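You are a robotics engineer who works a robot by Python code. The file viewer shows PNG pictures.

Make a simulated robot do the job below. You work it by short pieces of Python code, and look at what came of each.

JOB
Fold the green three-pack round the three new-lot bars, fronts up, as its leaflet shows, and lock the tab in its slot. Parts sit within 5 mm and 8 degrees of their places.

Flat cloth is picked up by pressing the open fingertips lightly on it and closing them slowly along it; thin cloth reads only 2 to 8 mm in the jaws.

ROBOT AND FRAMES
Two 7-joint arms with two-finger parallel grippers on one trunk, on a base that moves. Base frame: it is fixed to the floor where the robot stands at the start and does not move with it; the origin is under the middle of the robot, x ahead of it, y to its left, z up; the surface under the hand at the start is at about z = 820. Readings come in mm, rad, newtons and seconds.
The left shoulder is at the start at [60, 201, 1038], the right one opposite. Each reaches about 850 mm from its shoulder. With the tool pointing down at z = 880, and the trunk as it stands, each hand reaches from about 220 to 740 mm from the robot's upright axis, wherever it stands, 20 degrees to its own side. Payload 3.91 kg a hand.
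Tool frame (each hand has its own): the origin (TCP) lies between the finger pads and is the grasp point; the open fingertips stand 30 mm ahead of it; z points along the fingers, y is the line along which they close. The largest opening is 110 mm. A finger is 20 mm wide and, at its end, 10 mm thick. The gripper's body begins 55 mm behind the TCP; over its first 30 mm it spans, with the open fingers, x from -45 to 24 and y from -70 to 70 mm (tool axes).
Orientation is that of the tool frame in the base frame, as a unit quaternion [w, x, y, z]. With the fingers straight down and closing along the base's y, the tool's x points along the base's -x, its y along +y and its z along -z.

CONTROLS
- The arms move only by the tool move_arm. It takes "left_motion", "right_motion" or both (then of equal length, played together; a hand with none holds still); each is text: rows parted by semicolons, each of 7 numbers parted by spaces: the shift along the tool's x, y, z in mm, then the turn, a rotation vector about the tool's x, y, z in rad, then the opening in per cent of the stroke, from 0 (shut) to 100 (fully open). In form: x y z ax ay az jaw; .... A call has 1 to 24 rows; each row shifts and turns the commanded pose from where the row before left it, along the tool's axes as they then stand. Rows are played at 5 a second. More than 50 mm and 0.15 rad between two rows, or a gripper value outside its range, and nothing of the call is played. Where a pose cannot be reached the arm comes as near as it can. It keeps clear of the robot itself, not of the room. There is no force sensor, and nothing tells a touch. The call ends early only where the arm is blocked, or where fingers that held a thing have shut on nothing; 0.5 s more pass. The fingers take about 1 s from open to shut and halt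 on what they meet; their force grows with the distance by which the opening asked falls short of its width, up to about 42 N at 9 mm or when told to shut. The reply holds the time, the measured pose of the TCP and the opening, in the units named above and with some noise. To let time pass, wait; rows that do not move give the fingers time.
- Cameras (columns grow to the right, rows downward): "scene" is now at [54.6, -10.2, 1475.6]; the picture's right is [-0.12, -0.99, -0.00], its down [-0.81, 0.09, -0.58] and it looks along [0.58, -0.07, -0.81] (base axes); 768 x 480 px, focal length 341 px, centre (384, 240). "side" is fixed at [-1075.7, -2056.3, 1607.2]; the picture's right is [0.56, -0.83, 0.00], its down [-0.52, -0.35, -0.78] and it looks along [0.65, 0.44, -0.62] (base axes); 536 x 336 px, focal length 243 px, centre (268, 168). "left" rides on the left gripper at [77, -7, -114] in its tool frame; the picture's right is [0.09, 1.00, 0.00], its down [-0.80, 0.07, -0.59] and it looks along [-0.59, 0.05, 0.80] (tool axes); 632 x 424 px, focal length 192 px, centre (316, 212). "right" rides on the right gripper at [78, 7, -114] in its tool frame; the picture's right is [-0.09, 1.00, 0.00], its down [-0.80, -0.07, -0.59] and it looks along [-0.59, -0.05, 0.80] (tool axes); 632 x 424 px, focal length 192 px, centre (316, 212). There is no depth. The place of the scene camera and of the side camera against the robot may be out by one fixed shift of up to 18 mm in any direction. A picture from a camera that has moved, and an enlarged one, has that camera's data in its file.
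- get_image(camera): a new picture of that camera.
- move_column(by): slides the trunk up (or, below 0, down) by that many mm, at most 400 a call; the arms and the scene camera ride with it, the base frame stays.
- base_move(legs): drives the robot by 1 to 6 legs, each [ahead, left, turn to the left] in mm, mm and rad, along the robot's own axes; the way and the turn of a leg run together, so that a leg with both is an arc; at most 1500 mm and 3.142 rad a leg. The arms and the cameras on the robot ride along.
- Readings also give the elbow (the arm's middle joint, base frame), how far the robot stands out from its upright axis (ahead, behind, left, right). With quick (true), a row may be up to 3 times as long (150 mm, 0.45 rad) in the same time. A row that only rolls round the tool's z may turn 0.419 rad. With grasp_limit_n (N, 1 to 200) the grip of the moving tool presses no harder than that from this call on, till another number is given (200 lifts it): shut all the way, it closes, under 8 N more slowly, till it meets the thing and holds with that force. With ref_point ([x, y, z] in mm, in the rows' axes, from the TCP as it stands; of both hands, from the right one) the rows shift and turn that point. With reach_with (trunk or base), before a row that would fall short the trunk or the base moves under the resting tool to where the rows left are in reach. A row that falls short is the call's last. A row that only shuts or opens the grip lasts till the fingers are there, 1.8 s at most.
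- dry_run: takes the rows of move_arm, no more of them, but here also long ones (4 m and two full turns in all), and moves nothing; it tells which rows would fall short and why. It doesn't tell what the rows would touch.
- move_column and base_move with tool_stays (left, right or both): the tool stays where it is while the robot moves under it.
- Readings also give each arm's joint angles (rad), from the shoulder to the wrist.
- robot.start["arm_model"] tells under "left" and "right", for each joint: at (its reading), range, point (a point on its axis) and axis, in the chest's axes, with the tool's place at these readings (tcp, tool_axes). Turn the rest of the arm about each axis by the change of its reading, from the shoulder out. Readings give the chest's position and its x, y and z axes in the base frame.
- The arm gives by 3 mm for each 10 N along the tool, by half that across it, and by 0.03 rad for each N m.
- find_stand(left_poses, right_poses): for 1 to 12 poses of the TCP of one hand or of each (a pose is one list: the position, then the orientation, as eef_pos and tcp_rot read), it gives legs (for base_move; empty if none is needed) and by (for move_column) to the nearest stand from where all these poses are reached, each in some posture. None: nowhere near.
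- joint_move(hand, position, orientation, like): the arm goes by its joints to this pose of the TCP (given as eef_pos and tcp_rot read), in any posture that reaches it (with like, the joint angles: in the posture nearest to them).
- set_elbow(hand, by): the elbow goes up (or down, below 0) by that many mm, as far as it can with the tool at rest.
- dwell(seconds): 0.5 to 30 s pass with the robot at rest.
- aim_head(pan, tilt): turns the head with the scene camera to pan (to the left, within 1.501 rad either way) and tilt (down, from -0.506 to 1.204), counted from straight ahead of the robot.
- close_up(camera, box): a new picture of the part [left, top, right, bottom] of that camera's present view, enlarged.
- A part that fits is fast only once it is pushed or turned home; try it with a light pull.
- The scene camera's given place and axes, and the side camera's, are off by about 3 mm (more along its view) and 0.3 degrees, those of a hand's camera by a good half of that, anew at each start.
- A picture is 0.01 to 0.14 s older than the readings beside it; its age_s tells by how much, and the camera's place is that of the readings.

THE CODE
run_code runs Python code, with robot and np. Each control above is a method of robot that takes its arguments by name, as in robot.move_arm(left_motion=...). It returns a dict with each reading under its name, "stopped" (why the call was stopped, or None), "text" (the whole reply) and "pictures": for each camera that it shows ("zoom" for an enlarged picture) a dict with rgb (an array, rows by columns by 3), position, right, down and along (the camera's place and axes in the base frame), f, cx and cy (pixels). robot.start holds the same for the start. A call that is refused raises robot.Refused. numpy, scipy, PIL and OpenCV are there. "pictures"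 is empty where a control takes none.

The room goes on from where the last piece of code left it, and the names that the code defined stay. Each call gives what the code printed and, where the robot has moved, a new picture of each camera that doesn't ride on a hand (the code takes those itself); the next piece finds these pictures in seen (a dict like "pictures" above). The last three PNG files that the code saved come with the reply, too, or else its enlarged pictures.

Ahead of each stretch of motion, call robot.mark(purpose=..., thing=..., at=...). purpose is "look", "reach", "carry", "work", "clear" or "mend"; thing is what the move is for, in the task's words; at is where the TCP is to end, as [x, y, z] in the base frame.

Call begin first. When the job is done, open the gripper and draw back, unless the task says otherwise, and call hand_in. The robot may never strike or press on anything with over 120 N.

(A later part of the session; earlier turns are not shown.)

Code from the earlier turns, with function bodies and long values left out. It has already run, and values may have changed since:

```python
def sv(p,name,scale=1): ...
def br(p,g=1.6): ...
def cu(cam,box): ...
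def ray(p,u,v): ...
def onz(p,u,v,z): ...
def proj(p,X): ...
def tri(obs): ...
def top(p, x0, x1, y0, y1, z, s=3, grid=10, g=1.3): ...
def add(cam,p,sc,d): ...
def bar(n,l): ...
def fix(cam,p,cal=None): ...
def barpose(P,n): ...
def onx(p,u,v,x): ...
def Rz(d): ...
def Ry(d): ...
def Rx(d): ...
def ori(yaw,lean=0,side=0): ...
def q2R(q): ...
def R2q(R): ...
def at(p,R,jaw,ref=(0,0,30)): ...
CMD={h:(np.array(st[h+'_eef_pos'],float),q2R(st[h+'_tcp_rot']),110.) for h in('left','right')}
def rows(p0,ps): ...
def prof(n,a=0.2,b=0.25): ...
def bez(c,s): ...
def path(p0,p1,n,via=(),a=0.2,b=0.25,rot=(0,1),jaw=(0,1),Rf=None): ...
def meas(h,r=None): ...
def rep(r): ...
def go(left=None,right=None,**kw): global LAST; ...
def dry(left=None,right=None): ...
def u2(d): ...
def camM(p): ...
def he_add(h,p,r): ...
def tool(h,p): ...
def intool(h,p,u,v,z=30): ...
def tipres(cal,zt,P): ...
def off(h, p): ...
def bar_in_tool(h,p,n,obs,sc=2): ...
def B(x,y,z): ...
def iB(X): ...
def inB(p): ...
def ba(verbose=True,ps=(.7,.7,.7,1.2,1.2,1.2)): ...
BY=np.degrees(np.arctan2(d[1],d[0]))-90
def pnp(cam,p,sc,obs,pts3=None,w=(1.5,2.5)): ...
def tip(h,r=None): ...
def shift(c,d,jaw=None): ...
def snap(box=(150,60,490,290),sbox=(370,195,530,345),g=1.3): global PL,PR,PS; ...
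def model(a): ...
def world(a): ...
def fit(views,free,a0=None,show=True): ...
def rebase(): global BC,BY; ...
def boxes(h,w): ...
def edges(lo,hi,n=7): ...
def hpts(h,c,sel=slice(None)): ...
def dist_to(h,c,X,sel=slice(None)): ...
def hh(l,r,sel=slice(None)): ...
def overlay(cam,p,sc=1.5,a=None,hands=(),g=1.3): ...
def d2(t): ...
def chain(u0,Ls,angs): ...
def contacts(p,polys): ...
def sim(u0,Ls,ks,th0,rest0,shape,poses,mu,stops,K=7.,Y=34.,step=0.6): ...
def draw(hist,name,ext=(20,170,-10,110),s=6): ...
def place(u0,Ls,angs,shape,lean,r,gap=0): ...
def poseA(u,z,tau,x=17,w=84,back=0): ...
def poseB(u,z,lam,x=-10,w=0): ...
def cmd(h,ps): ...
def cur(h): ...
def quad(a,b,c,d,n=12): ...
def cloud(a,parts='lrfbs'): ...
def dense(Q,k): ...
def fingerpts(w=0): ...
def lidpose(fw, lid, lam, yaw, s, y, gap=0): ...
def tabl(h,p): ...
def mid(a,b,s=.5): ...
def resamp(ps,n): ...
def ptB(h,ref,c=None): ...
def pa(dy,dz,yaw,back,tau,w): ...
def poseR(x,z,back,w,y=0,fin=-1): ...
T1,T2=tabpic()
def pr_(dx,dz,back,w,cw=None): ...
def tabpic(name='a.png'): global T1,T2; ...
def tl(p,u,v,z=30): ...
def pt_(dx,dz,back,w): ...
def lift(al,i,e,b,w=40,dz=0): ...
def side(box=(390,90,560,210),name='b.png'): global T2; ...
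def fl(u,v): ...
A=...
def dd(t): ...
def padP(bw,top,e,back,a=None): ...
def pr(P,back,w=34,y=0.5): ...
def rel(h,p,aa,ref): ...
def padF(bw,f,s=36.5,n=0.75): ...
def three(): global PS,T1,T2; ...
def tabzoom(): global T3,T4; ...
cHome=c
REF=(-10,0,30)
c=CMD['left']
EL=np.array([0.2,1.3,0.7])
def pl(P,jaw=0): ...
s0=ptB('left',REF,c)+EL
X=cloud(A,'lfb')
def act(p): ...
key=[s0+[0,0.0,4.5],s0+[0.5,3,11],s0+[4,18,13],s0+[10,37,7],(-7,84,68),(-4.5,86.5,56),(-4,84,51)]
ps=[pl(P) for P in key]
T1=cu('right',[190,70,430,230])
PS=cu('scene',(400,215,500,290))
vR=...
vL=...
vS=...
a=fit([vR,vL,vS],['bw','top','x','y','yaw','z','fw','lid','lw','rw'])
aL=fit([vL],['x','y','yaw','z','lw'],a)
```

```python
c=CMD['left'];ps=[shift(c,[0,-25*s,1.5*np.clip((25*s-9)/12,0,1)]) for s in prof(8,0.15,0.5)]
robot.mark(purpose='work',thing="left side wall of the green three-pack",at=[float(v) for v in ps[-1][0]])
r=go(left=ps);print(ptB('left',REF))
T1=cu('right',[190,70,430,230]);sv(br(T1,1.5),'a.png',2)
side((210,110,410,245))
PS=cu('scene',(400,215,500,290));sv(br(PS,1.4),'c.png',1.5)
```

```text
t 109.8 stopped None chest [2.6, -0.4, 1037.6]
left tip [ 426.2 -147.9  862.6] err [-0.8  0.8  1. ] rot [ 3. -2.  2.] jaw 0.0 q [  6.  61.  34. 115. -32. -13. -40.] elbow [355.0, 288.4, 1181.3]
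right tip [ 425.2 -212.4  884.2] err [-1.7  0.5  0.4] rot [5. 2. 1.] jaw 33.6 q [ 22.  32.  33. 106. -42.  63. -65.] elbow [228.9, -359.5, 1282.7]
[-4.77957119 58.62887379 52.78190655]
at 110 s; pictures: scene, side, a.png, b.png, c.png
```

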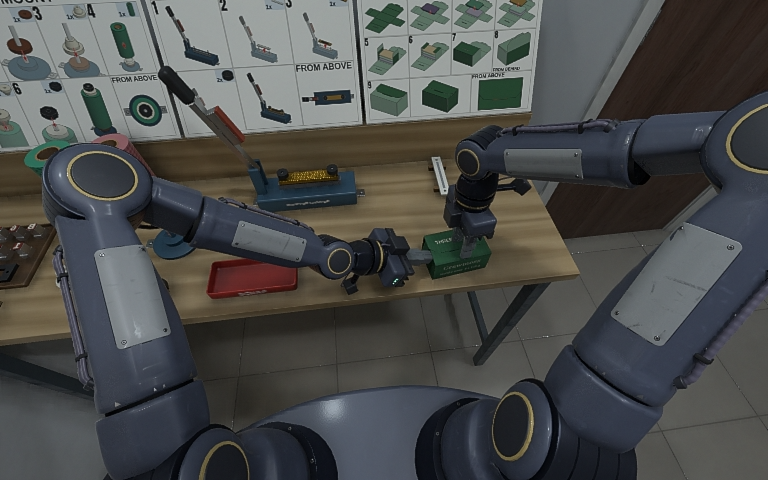

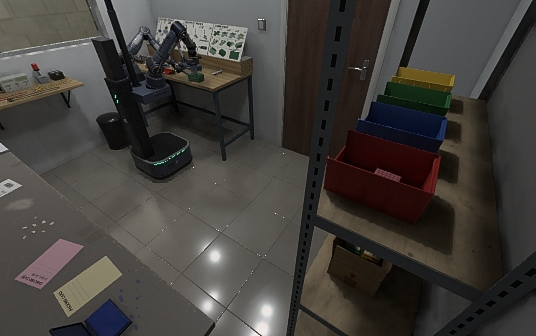

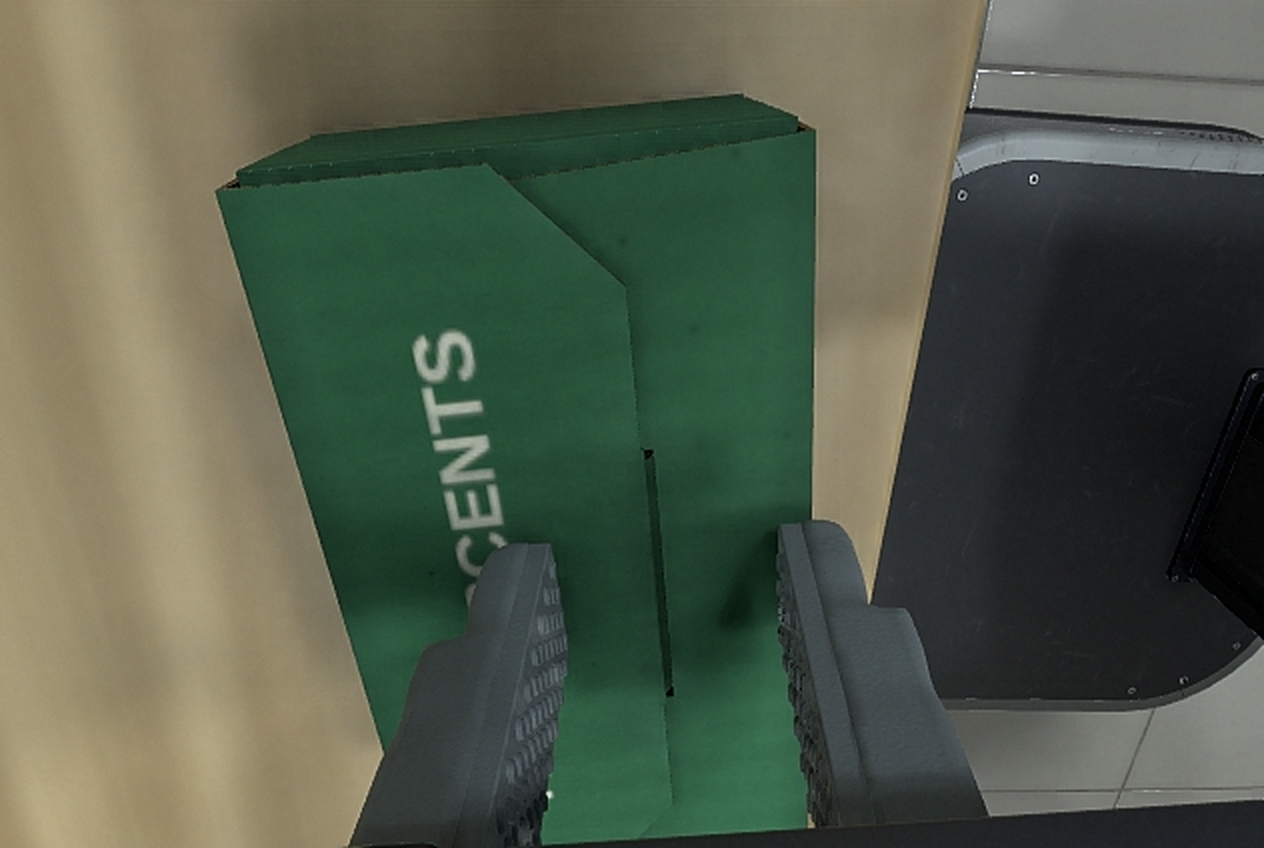

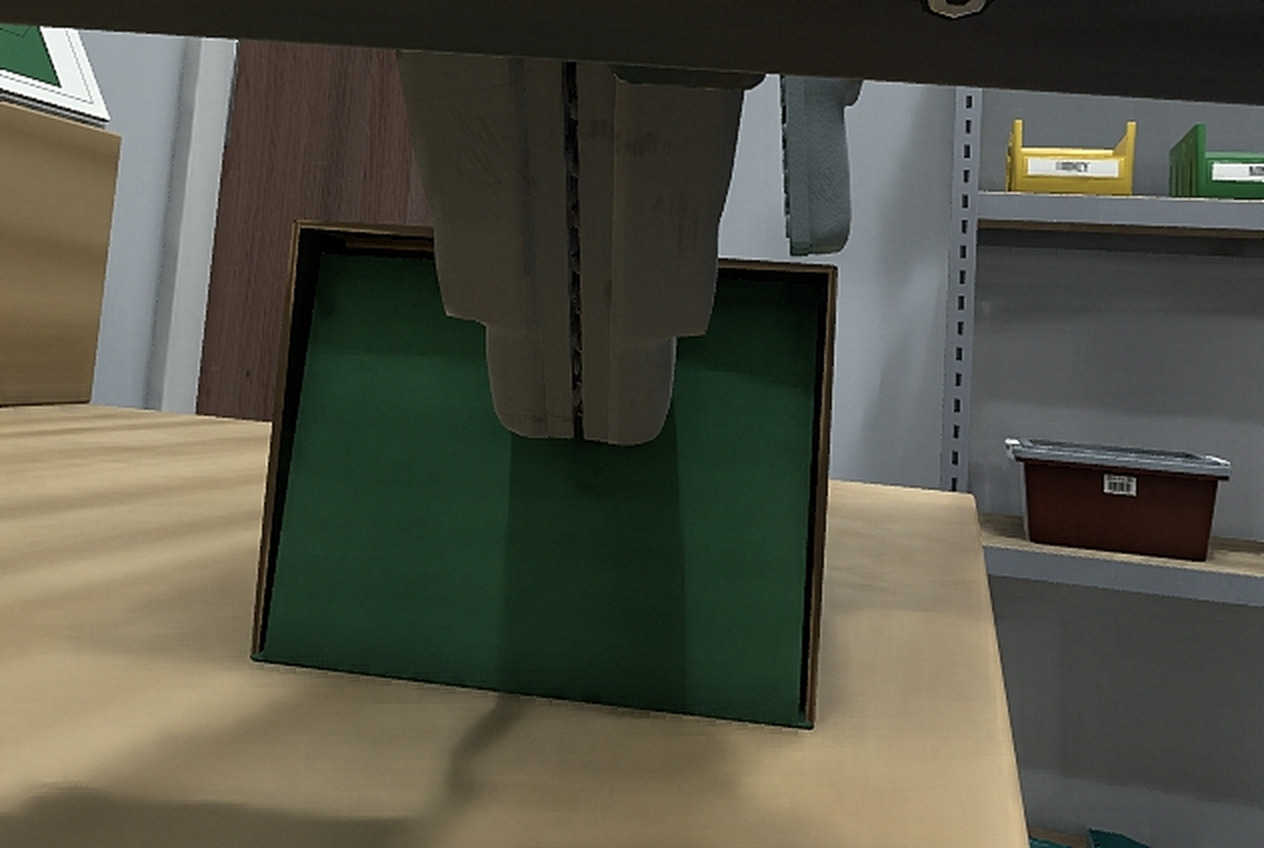

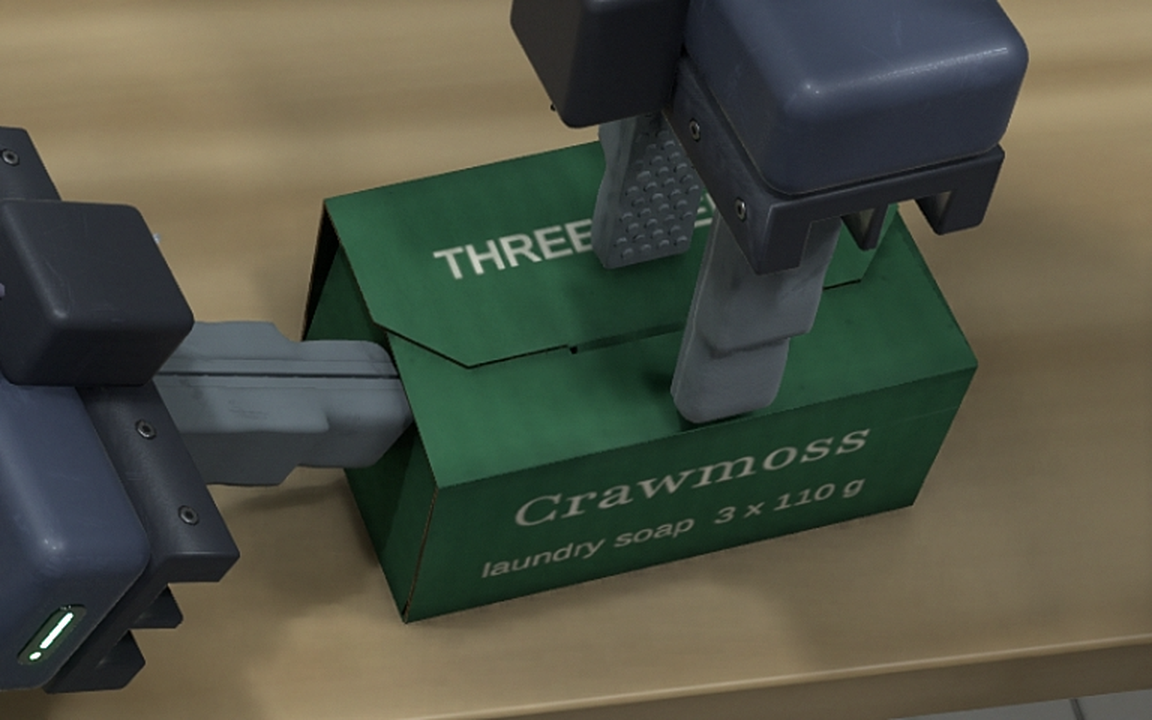

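```python
A.update(a);A.update(lw=94,lf=86)
vL=('left',T2,2,{k:fl(*v) for k,v in dict(bw1L=(297,226),bw0L=(255,655),fw1L=(832,270),fw0L=(809,724),wallL_B=(322,258),wallL_F=(817,291),baseBL=(265,656),baseFL=(798,722)).items()})
aL=fit([vL],['x','y','yaw','z','lw'])
print(rel('left',T2,aL,REF),rel('left',T2,aL,(-10,10,30)),rel('left',T2,aL,(-10,-10,30)))
Q=cu('scene',(420,60,535,125));sv(br(Q,1.3),'a.png',1.6)
Q2=cu('right',[300,150,330,170]);sv(br(Q2,2.5),'b.png',2)
Q3=cu('scene',(412,230,452,282));sv(br(Q3,2.0),'c.png',1.6)
```

```text
rms 0.81 x=-2.8(1.1) y=-2.7(1.0) yaw=-1.5(0.8) z=1.0(0.9) lw=97.3(1.1)
[-4.35897421 59.67324294 51.17240664] [ 5.55390836 60.98939256 51.22249931] [-14.27185678  58.35709332  51.12231397]
at 110 s; pictures: a.png, b.png, c.png
```

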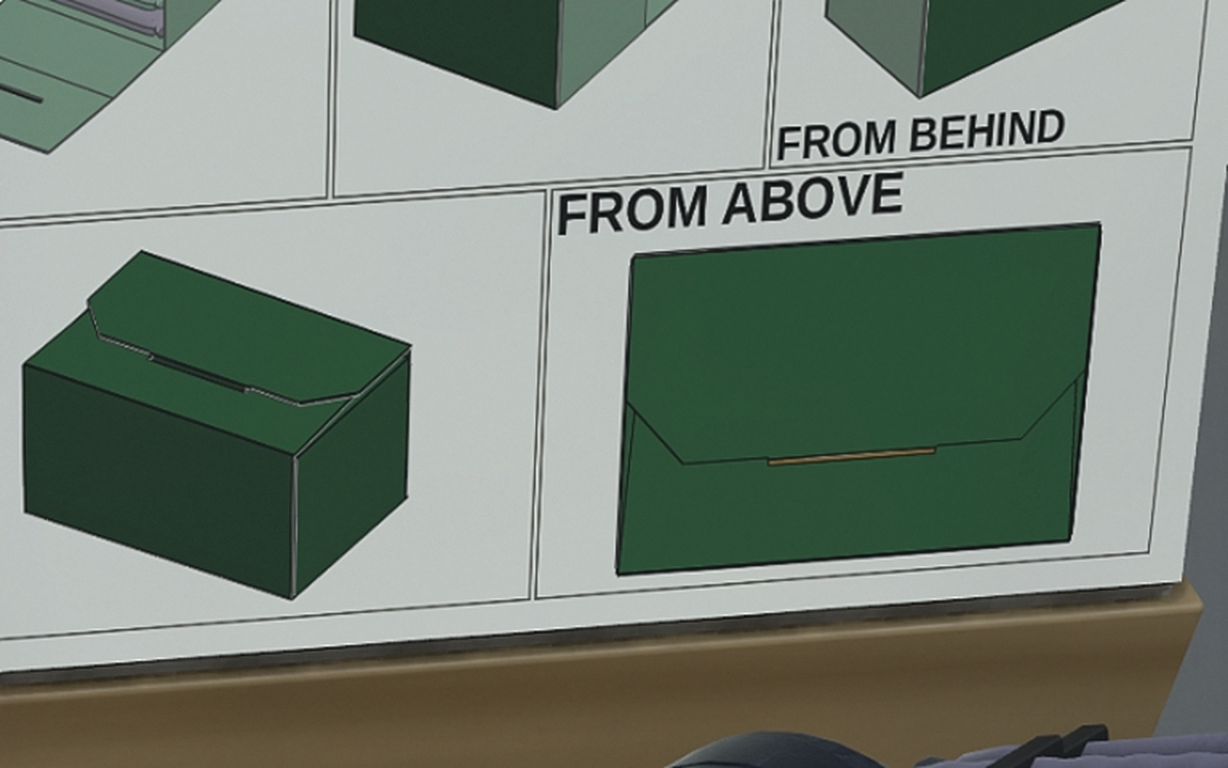

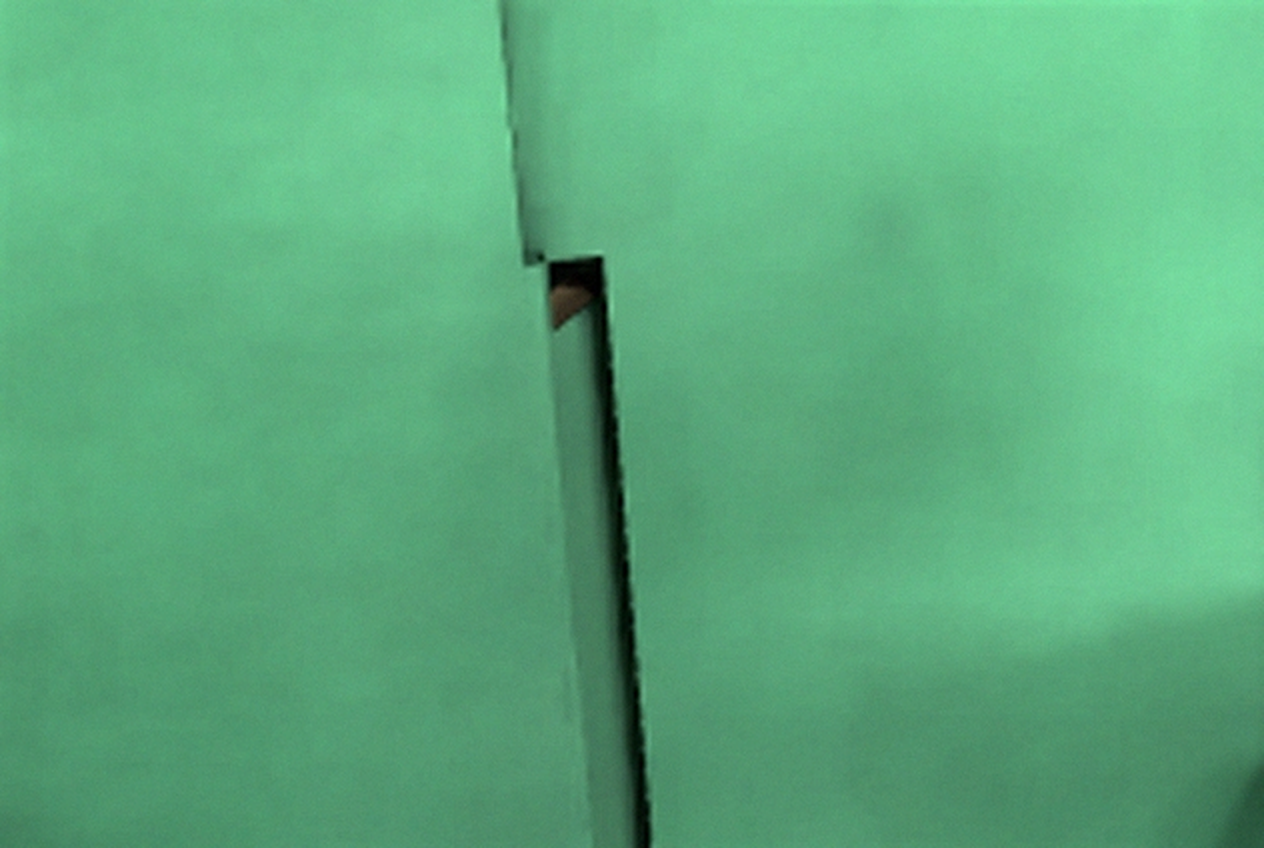

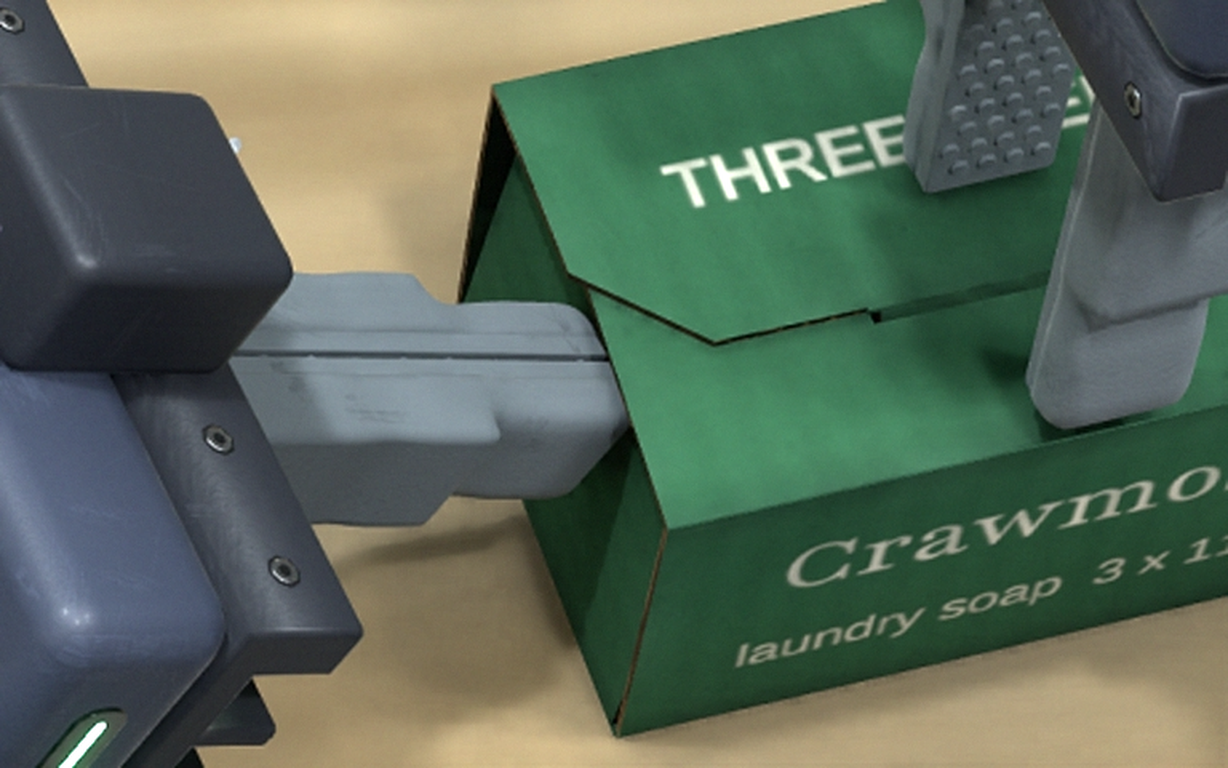

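```python
c=CMD['left'];ps=[shift(c,[0,36*s,10*max(0,s-0.25)/0.75]) for s in prof(4,0.5,0.25)]
robot.mark(purpose='clear',thing="left side wall of the green three-pack",at=[float(v) for v in ps[-1][0]])
r=go(left=ps);print(ptB('left',REF))
T1=cu('right',[190,70,430,230]);sv(br(T1,1.5),'a.png',2)
side((250,135,380,225))
Q3=cu('scene',(412,230,452,282));sv(br(Q3,2.0),'c.png',1.6)
```

```text
t 111.0 stopped None chest [2.5, -0.3, 1037.5]
left tip [ 420.  -112.4  874.3] err [-1.7  0.7  2.6] rot [ 3. -4.  4.] jaw 0.0 q [ 14.  58.  37. 119. -35. -11. -39.] elbow [336.8, 330.1, 1184.0]
right tip [ 425.2 -212.3  884.2] err [-1.7  0.6  0.4] rot [5. 2. 1.] jaw 33.6 q [ 22.  32.  33. 106. -42.  63. -65.] elbow [226.9, -364.0, 1282.4]
[-5.64388789 94.67606228 64.39178936]
at 111 s; pictures: scene, side, a.png, b.png, c.png
```

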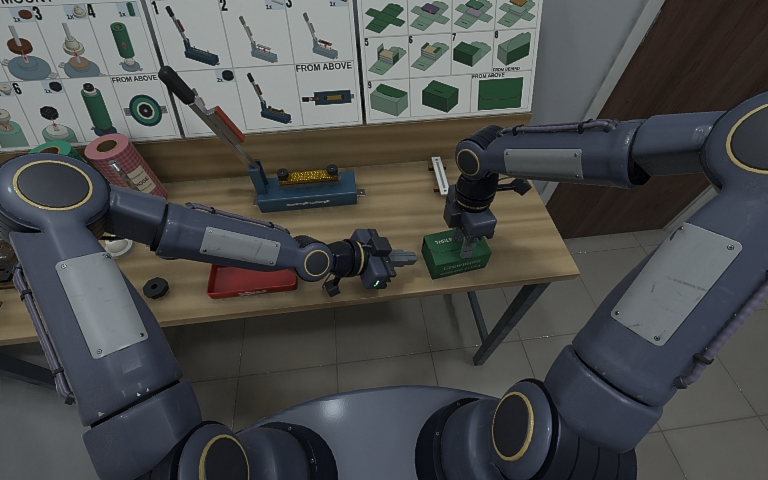

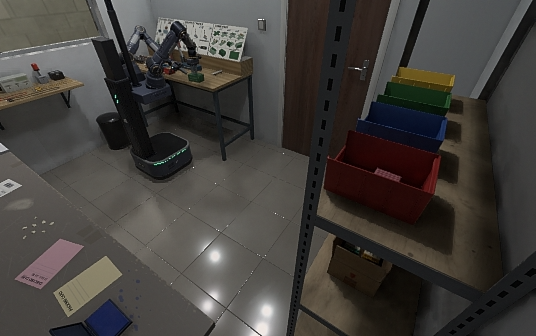

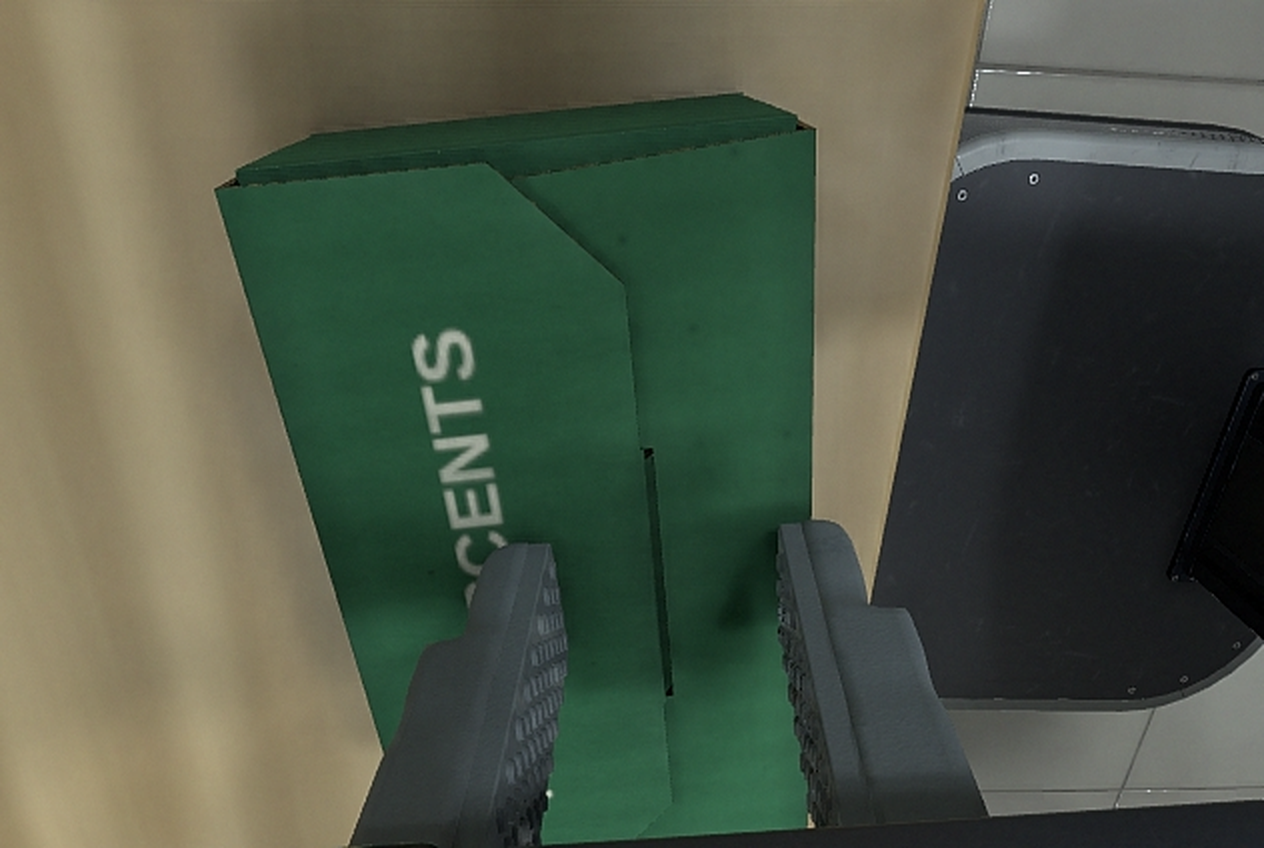

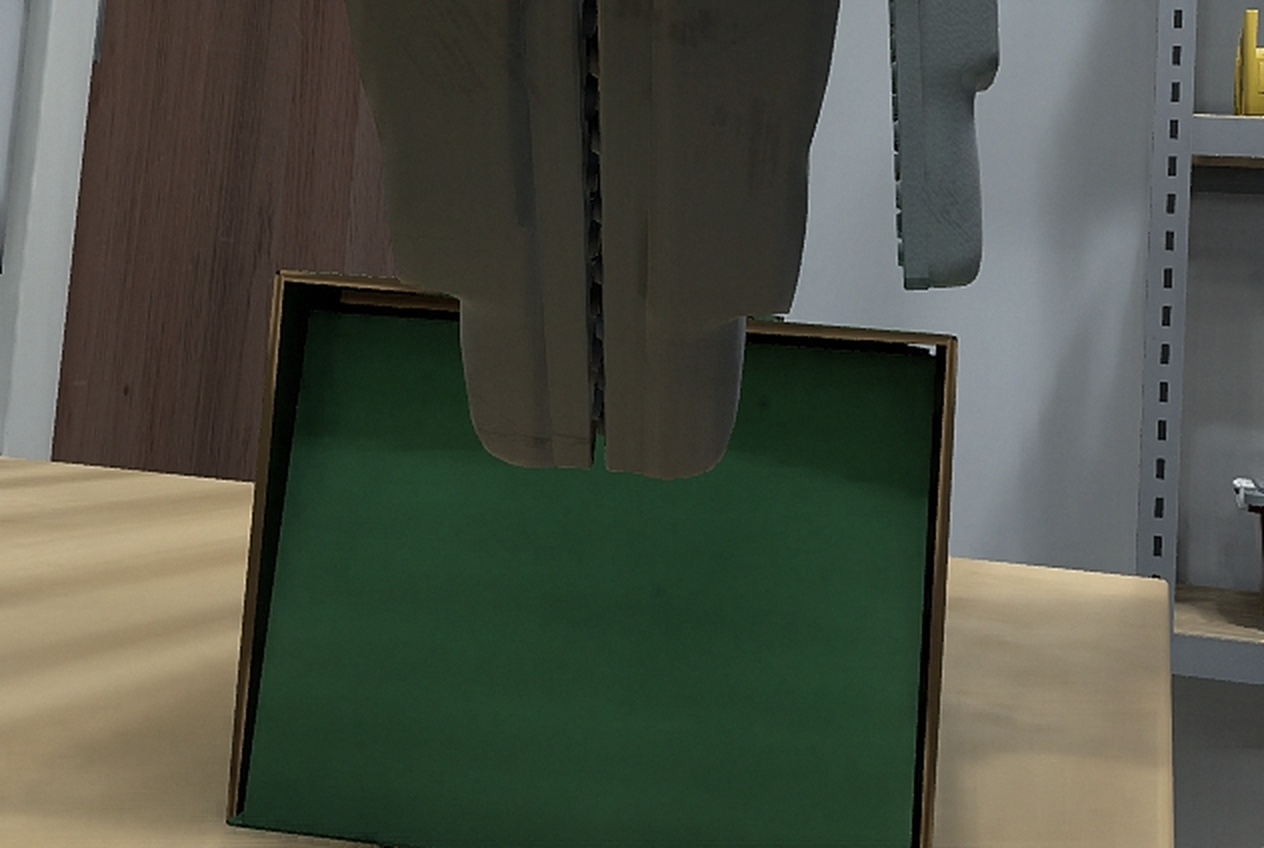

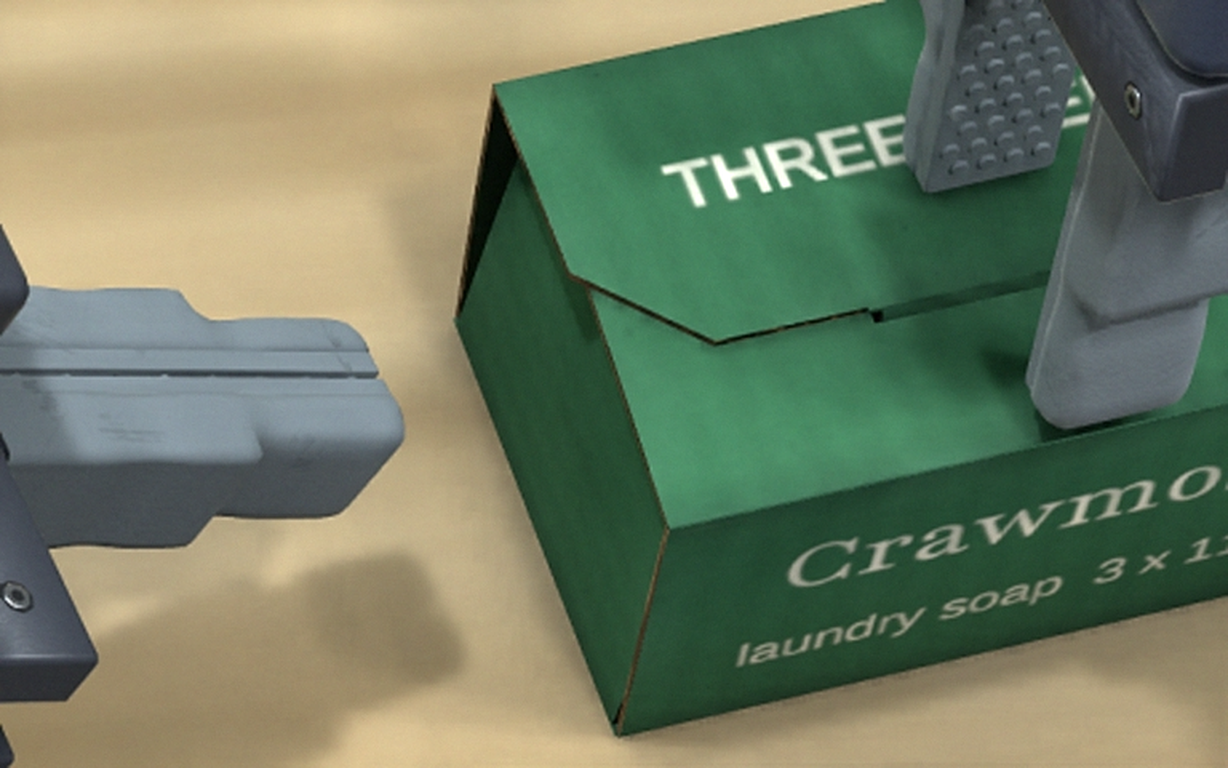

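```python
vS=('scene',Q3,1.6,dict(topL0=(569,274),topL1=(716,343),bw1L=(495,87),bw0L=(456,319),fw0L=(619,733),fw1L=(666,528)))
aS=fit([vS],['x','y','yaw'])
q=inB(fix('scene',Q3))
def onx(q,u,v,aa,x):
    o,d=ray(q,u,v);o=(o-np.array([aa['x'],aa['y'],aa['z']]))@Rz(aa['yaw']);d=d@Rz(aa['yaw']);return o+d*(x-o[0])/d[0]
g=Q3['rgb'][:,:,1].astype(float);rr=Q3['rgb'][:,:,0].astype(float)
W1=[];W2=[]
for v in range(108,186,3):
    u0=int(round(np.interp(v*1.6,[160,312],[518,462])/1.6));seg=g[v,u0-4:u0+6];dg=np.clip(np.diff(seg),0,None)**2;u=u0-4+1+(dg*np.arange(len(dg))).sum()/dg.sum()
    W1.append(onx(q,u,v+.5,aS,36.2))
    u0=int(round(np.interp(v*1.6,[87,319],[492,454])/1.6));seg=rr[v,u0-4:u0+4];dg=np.clip(-np.diff(seg),0,None)**2;u=u0-4+1+(dg*np.arange(len(dg))).sum()/dg.sum()
    W2.append(onx(q,u,v+.5,aS,38.75))
for W in(W1,W2):
    W=np.array(W);pf=np.polyfit(W[:,2],W[:,1],1);print(90-np.degrees(np.arctan(pf[0])),pf[1],np.std(W[:,1]-np.polyval(pf,W[:,2])))
side((250,145,380,235))
```

```text
rms 0.92 x=0.1(1.6) y=0.7(1.4) yaw=-0.6(0.3)
97.29357591805905 61.901504662886396 0.06178165435026773
89.79164506544618 61.163710785274525 0.06329337717578298
at 111 s; pictures: b.png
```

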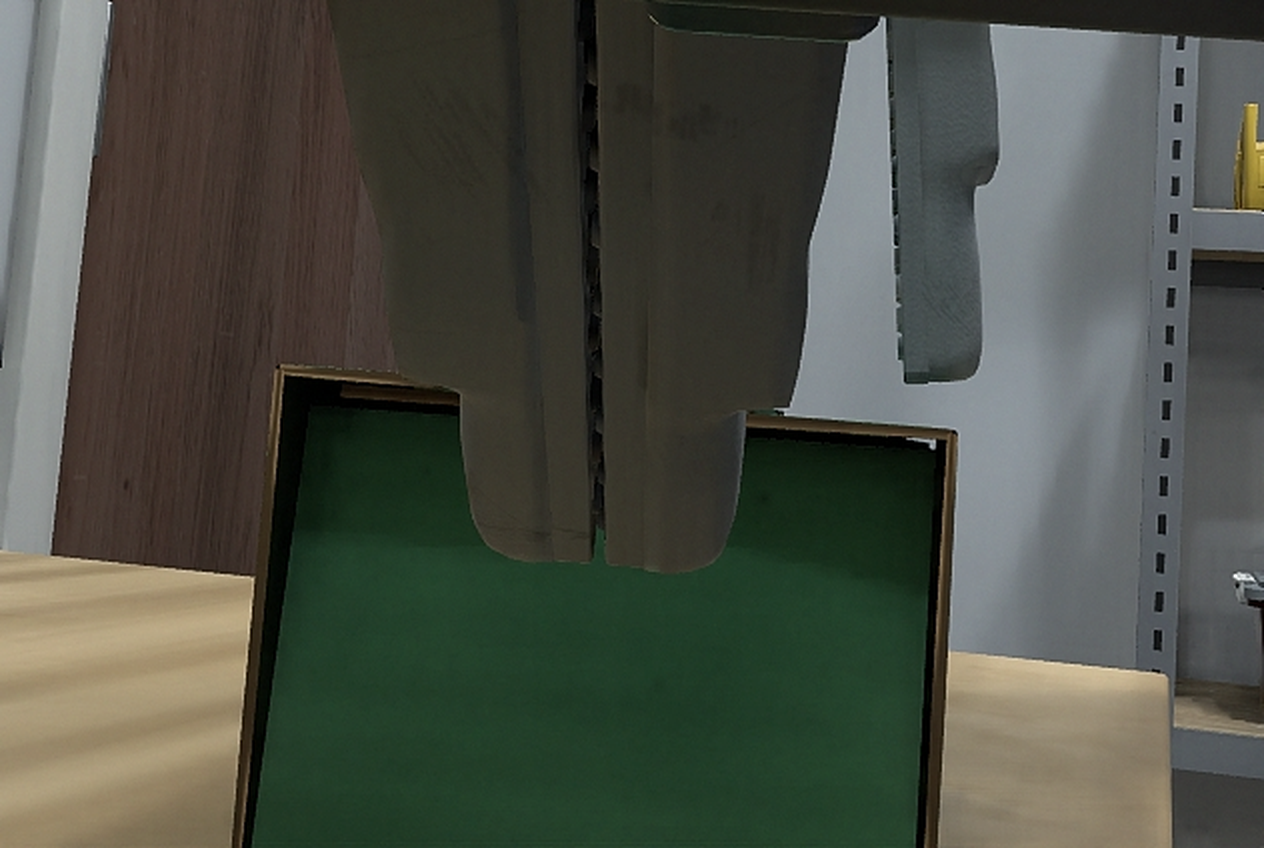

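```python
def lwang(show=True):
    global Q3
    Q3=cu('scene',(412,230,452,282));q=inB(fix('scene',Q3));im=Q3['rgb'].astype(float);g=im[:,:,1];rr=im[:,:,0]
    W1=[];W2=[]
    for v in range(100,160,2):
        u0=250+int(np.argmax(rr[v,250:340]<60));seg=rr[v,u0-4:u0+3];dg=np.clip(-np.diff(seg),0,None)**2;u=u0-3+(dg*np.arange(len(dg))).sum()/dg.sum()
        W2.append(onx(q,u,v+.5,aS,38.75))
        seg=(g-rr)[v,u0+2:u0+26];k=int(np.argmax(seg>12));seg=g[v,u0+2+k-3:u0+2+k+3];dg=np.clip(np.diff(seg),0,None)**2;u=u0+2+k-2+(dg*np.arange(len(dg))).sum()/max(dg.sum(),1e-6)
        W1.append(onx(q,u,v+.5,aS,36.2))
    W1=np.array(W1);W2=np.array(W2);pf=np.polyfit(W1[:,2],W1[:,1],1)
    print('lw slope',round(90-np.degrees(np.arctan(pf[0])),1),'lw offset',round(90+np.degrees(np.arctan((np.median(W2[:,1])+0.65-W1[:,1].mean())/W1[:,2].mean())),1))
    if show: sv(br(Q3,2.0),'c.png',1.6)
lwang()
ps=[shift(cHome,[0,0,2.5]),shift(cHome,[0,0,0]),shift(cHome,[1.5,-0.5,0]),shift(cHome,[3,-1,0])]
robot.mark(purpose='mend',thing="left side wall of the green three-pack (ease it back to square)",at=[float(v) for v in ps[-1][0]])
r=go(right=ps);print(ptB('right',(0,-17,30)))
T1=cu('right',[190,70,430,230]);sv(br(T1,1.5),'a.png',2)
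side((245,128,385,222));lwang()
```

```text
lw slope 87.5 lw offset 95.9
t 112.2 stopped None chest [1.4, 0.5, 1037.3]
left tip [ 420.2 -112.6  874.4] err [-1.5  0.5  2.7] rot [ 3. -4.  4.] jaw 0.0 q [ 14.  58.  38. 119. -35. -10. -39.] elbow [338.0, 326.3, 1181.5]
right tip [ 428.2 -211.3  882. ] err [-2.   2.3  3.7] rot [ 3. -3.  1.] jaw 33.0 q [ 22.  33.  33. 105. -42.  63. -65.] elbow [228.6, -362.1, 1281.6]
[ 4.13522116  0.63598724 62.07580224]
lw slope 88.8 lw offset 96.5
at 112 s; pictures: scene, side, a.png, b.png, c.png
```

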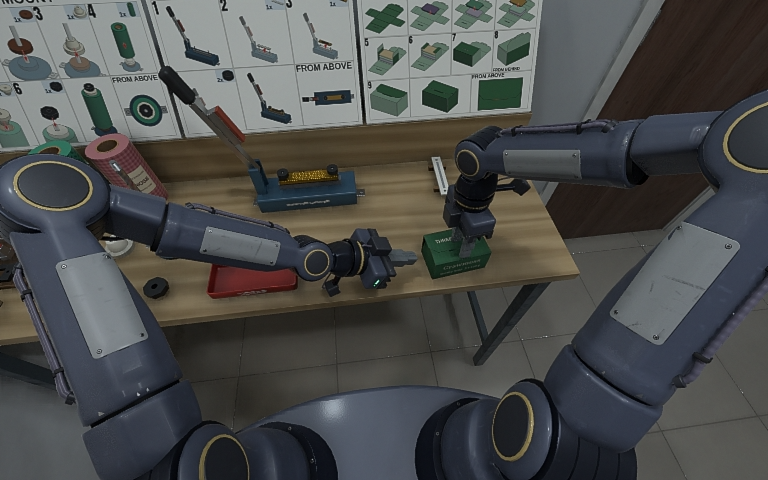

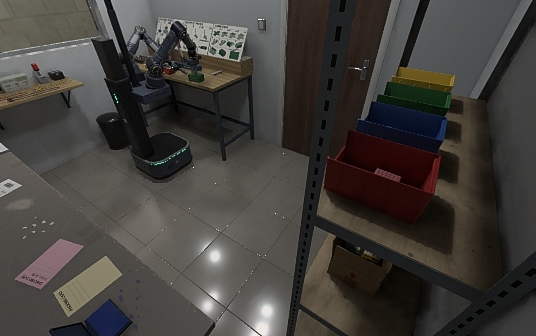

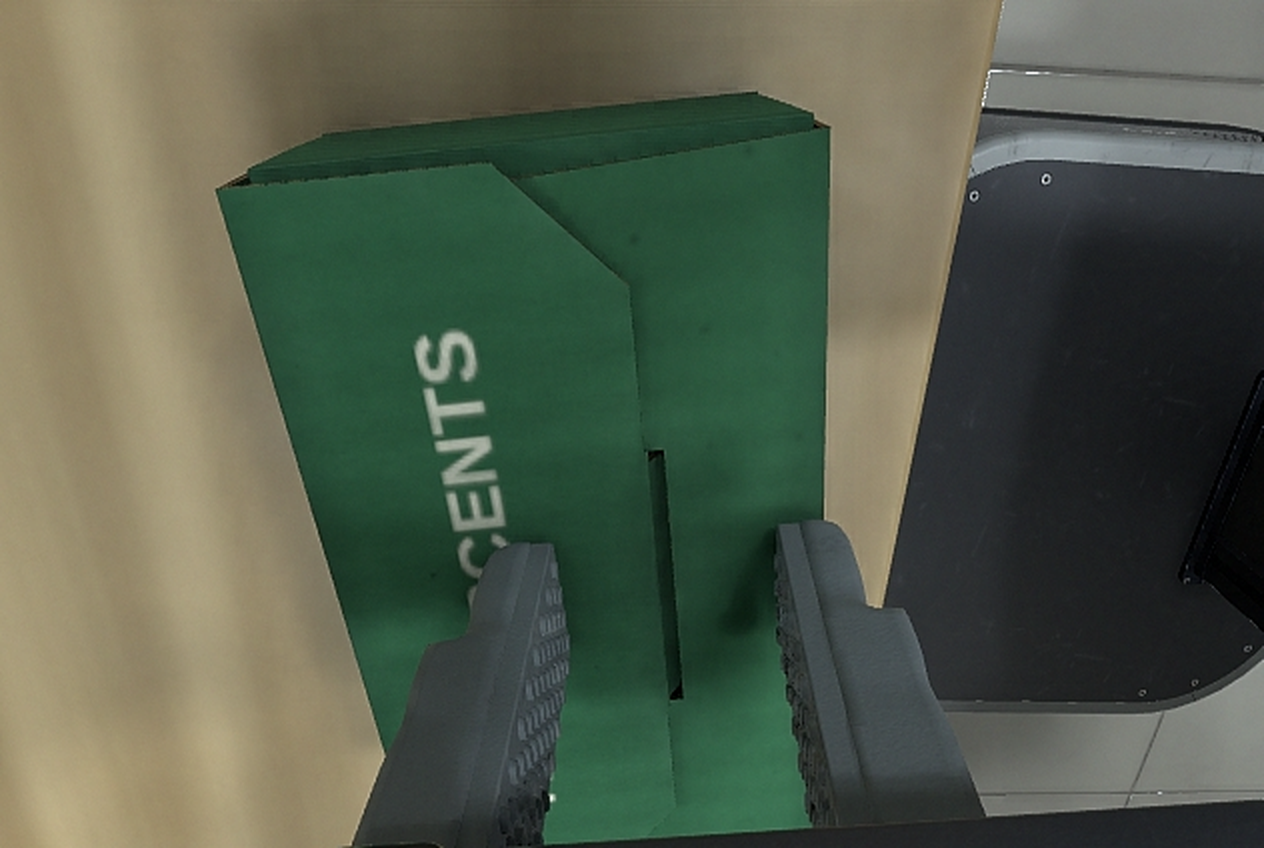

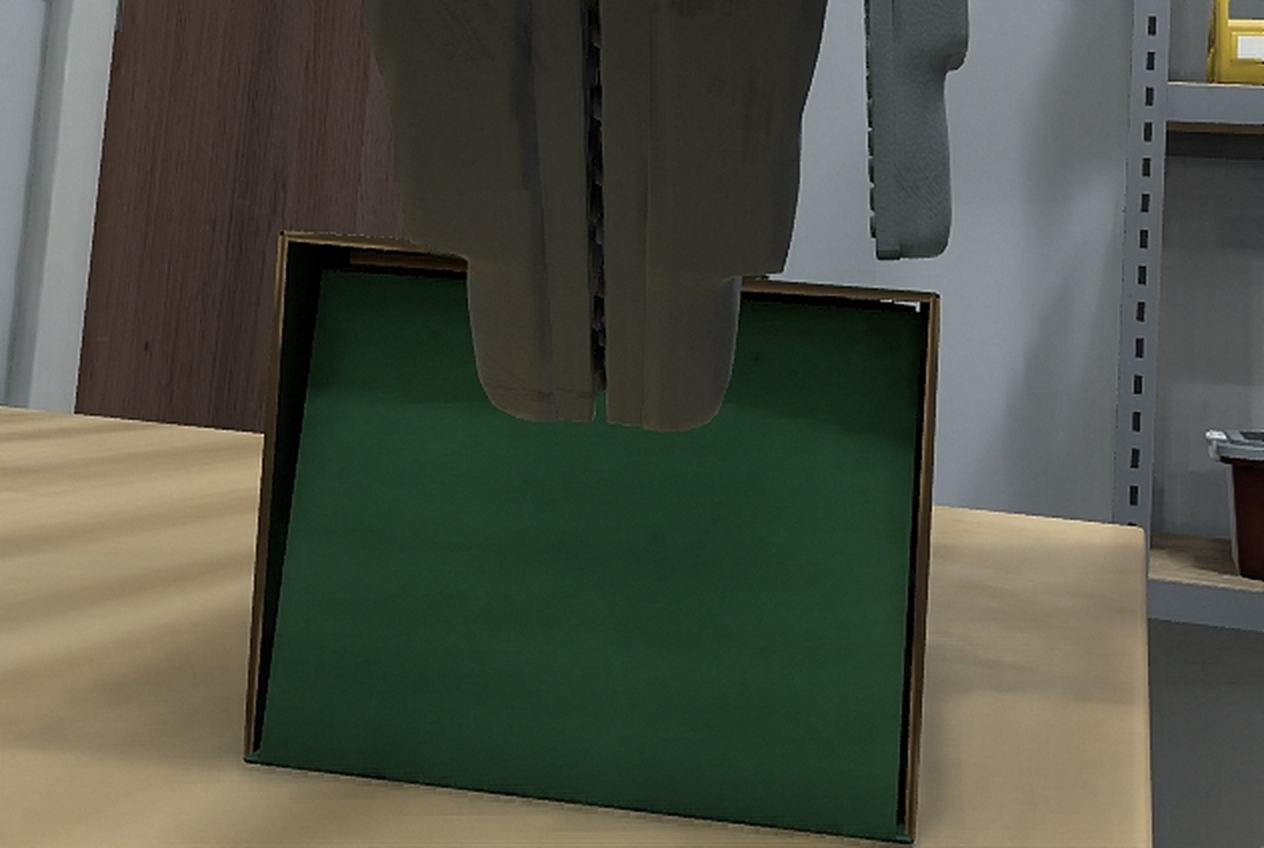

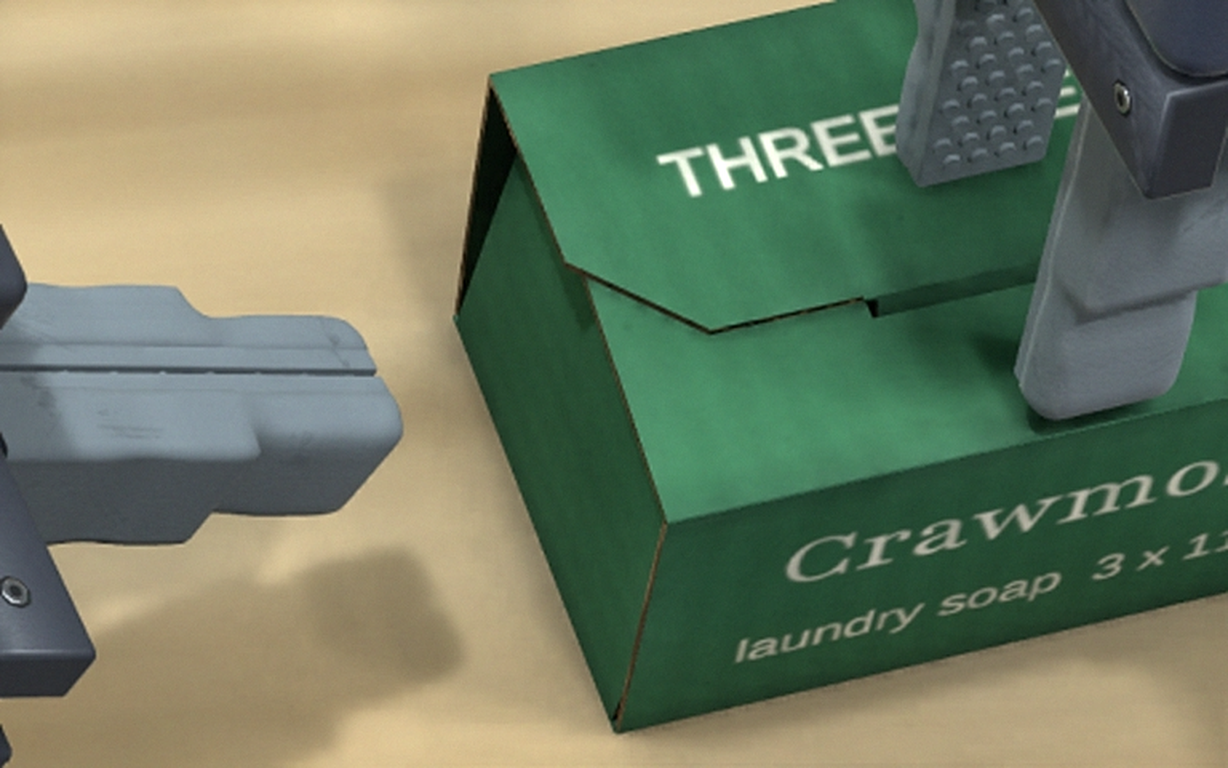

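```python
def lwang(p=None,top=518,show=True):
    global Q3
    Q3=p or cu('scene',(412,230,452,282));q=inB(fix('scene',Q3));g=Q3['rgb'][:,:,1].astype(float);rr=Q3['rgb'][:,:,0].astype(float)
    W1=[];W2=[]
    for v in range(108,186,1):
        u0=int(round(np.interp(v*1.6,[160,312],[top,462])/1.6));seg=g[v,u0-4:u0+6];dg=np.clip(np.diff(seg),0,None)**2;u=u0-4+1+(dg*np.arange(len(dg))).sum()/dg.sum()
        W1.append(onx(q,u,v+.5,aS,36.2))
    W=np.array(W1);pf=np.polyfit(W[:,2],W[:,1],1);print('lw',round(90-np.degrees(np.arctan(pf[0])),2),round(pf[1],2),np.std(W[:,1]-np.polyval(pf,W[:,2])).round(2))
    if show: sv(br(Q3,2.0),'c.png',1.6)
lwang()
ps=[shift(cHome,[1.5,0,0]),shift(cHome,[0,0.5,0]),shift(cHome,[-0.7,0.5,0])]
robot.mark(purpose='mend',thing="left side wall of the green three-pack (ease it back to square)",at=[float(v) for v in ps[-1][0]])
r=go(right=ps);print(ptB('right',(0,-17,30)))
T1=cu('right',[190,70,430,230]);sv(br(T1,1.5),'a.png',2)
side((245,128,385,222));lwang()
```

```text
lw 97.12 61.96 0.05
t 113.0 stopped None chest [1.6, -0.0, 1037.1]
left tip [ 419.  -113.   873.1] err [-2.7  0.1  1.4] rot [ 3. -4.  4.] jaw 0.0 q [ 14.  58.  38. 119. -35. -10. -39.] elbow [338.0, 326.3, 1181.5]
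right tip [ 428.1 -211.3  881.9] err [1.4 1.4 3.6] rot [  3. -15.  -0.] jaw 34.1 q [ 22.  32.  33. 106. -43.  62. -64.] elbow [229.0, -365.4, 1283.2]
[ 3.99447608  0.66073988 62.14118317]
lw 97.01 62.1 0.05
at 113 s; pictures: scene, side, a.png, b.png, c.png
```

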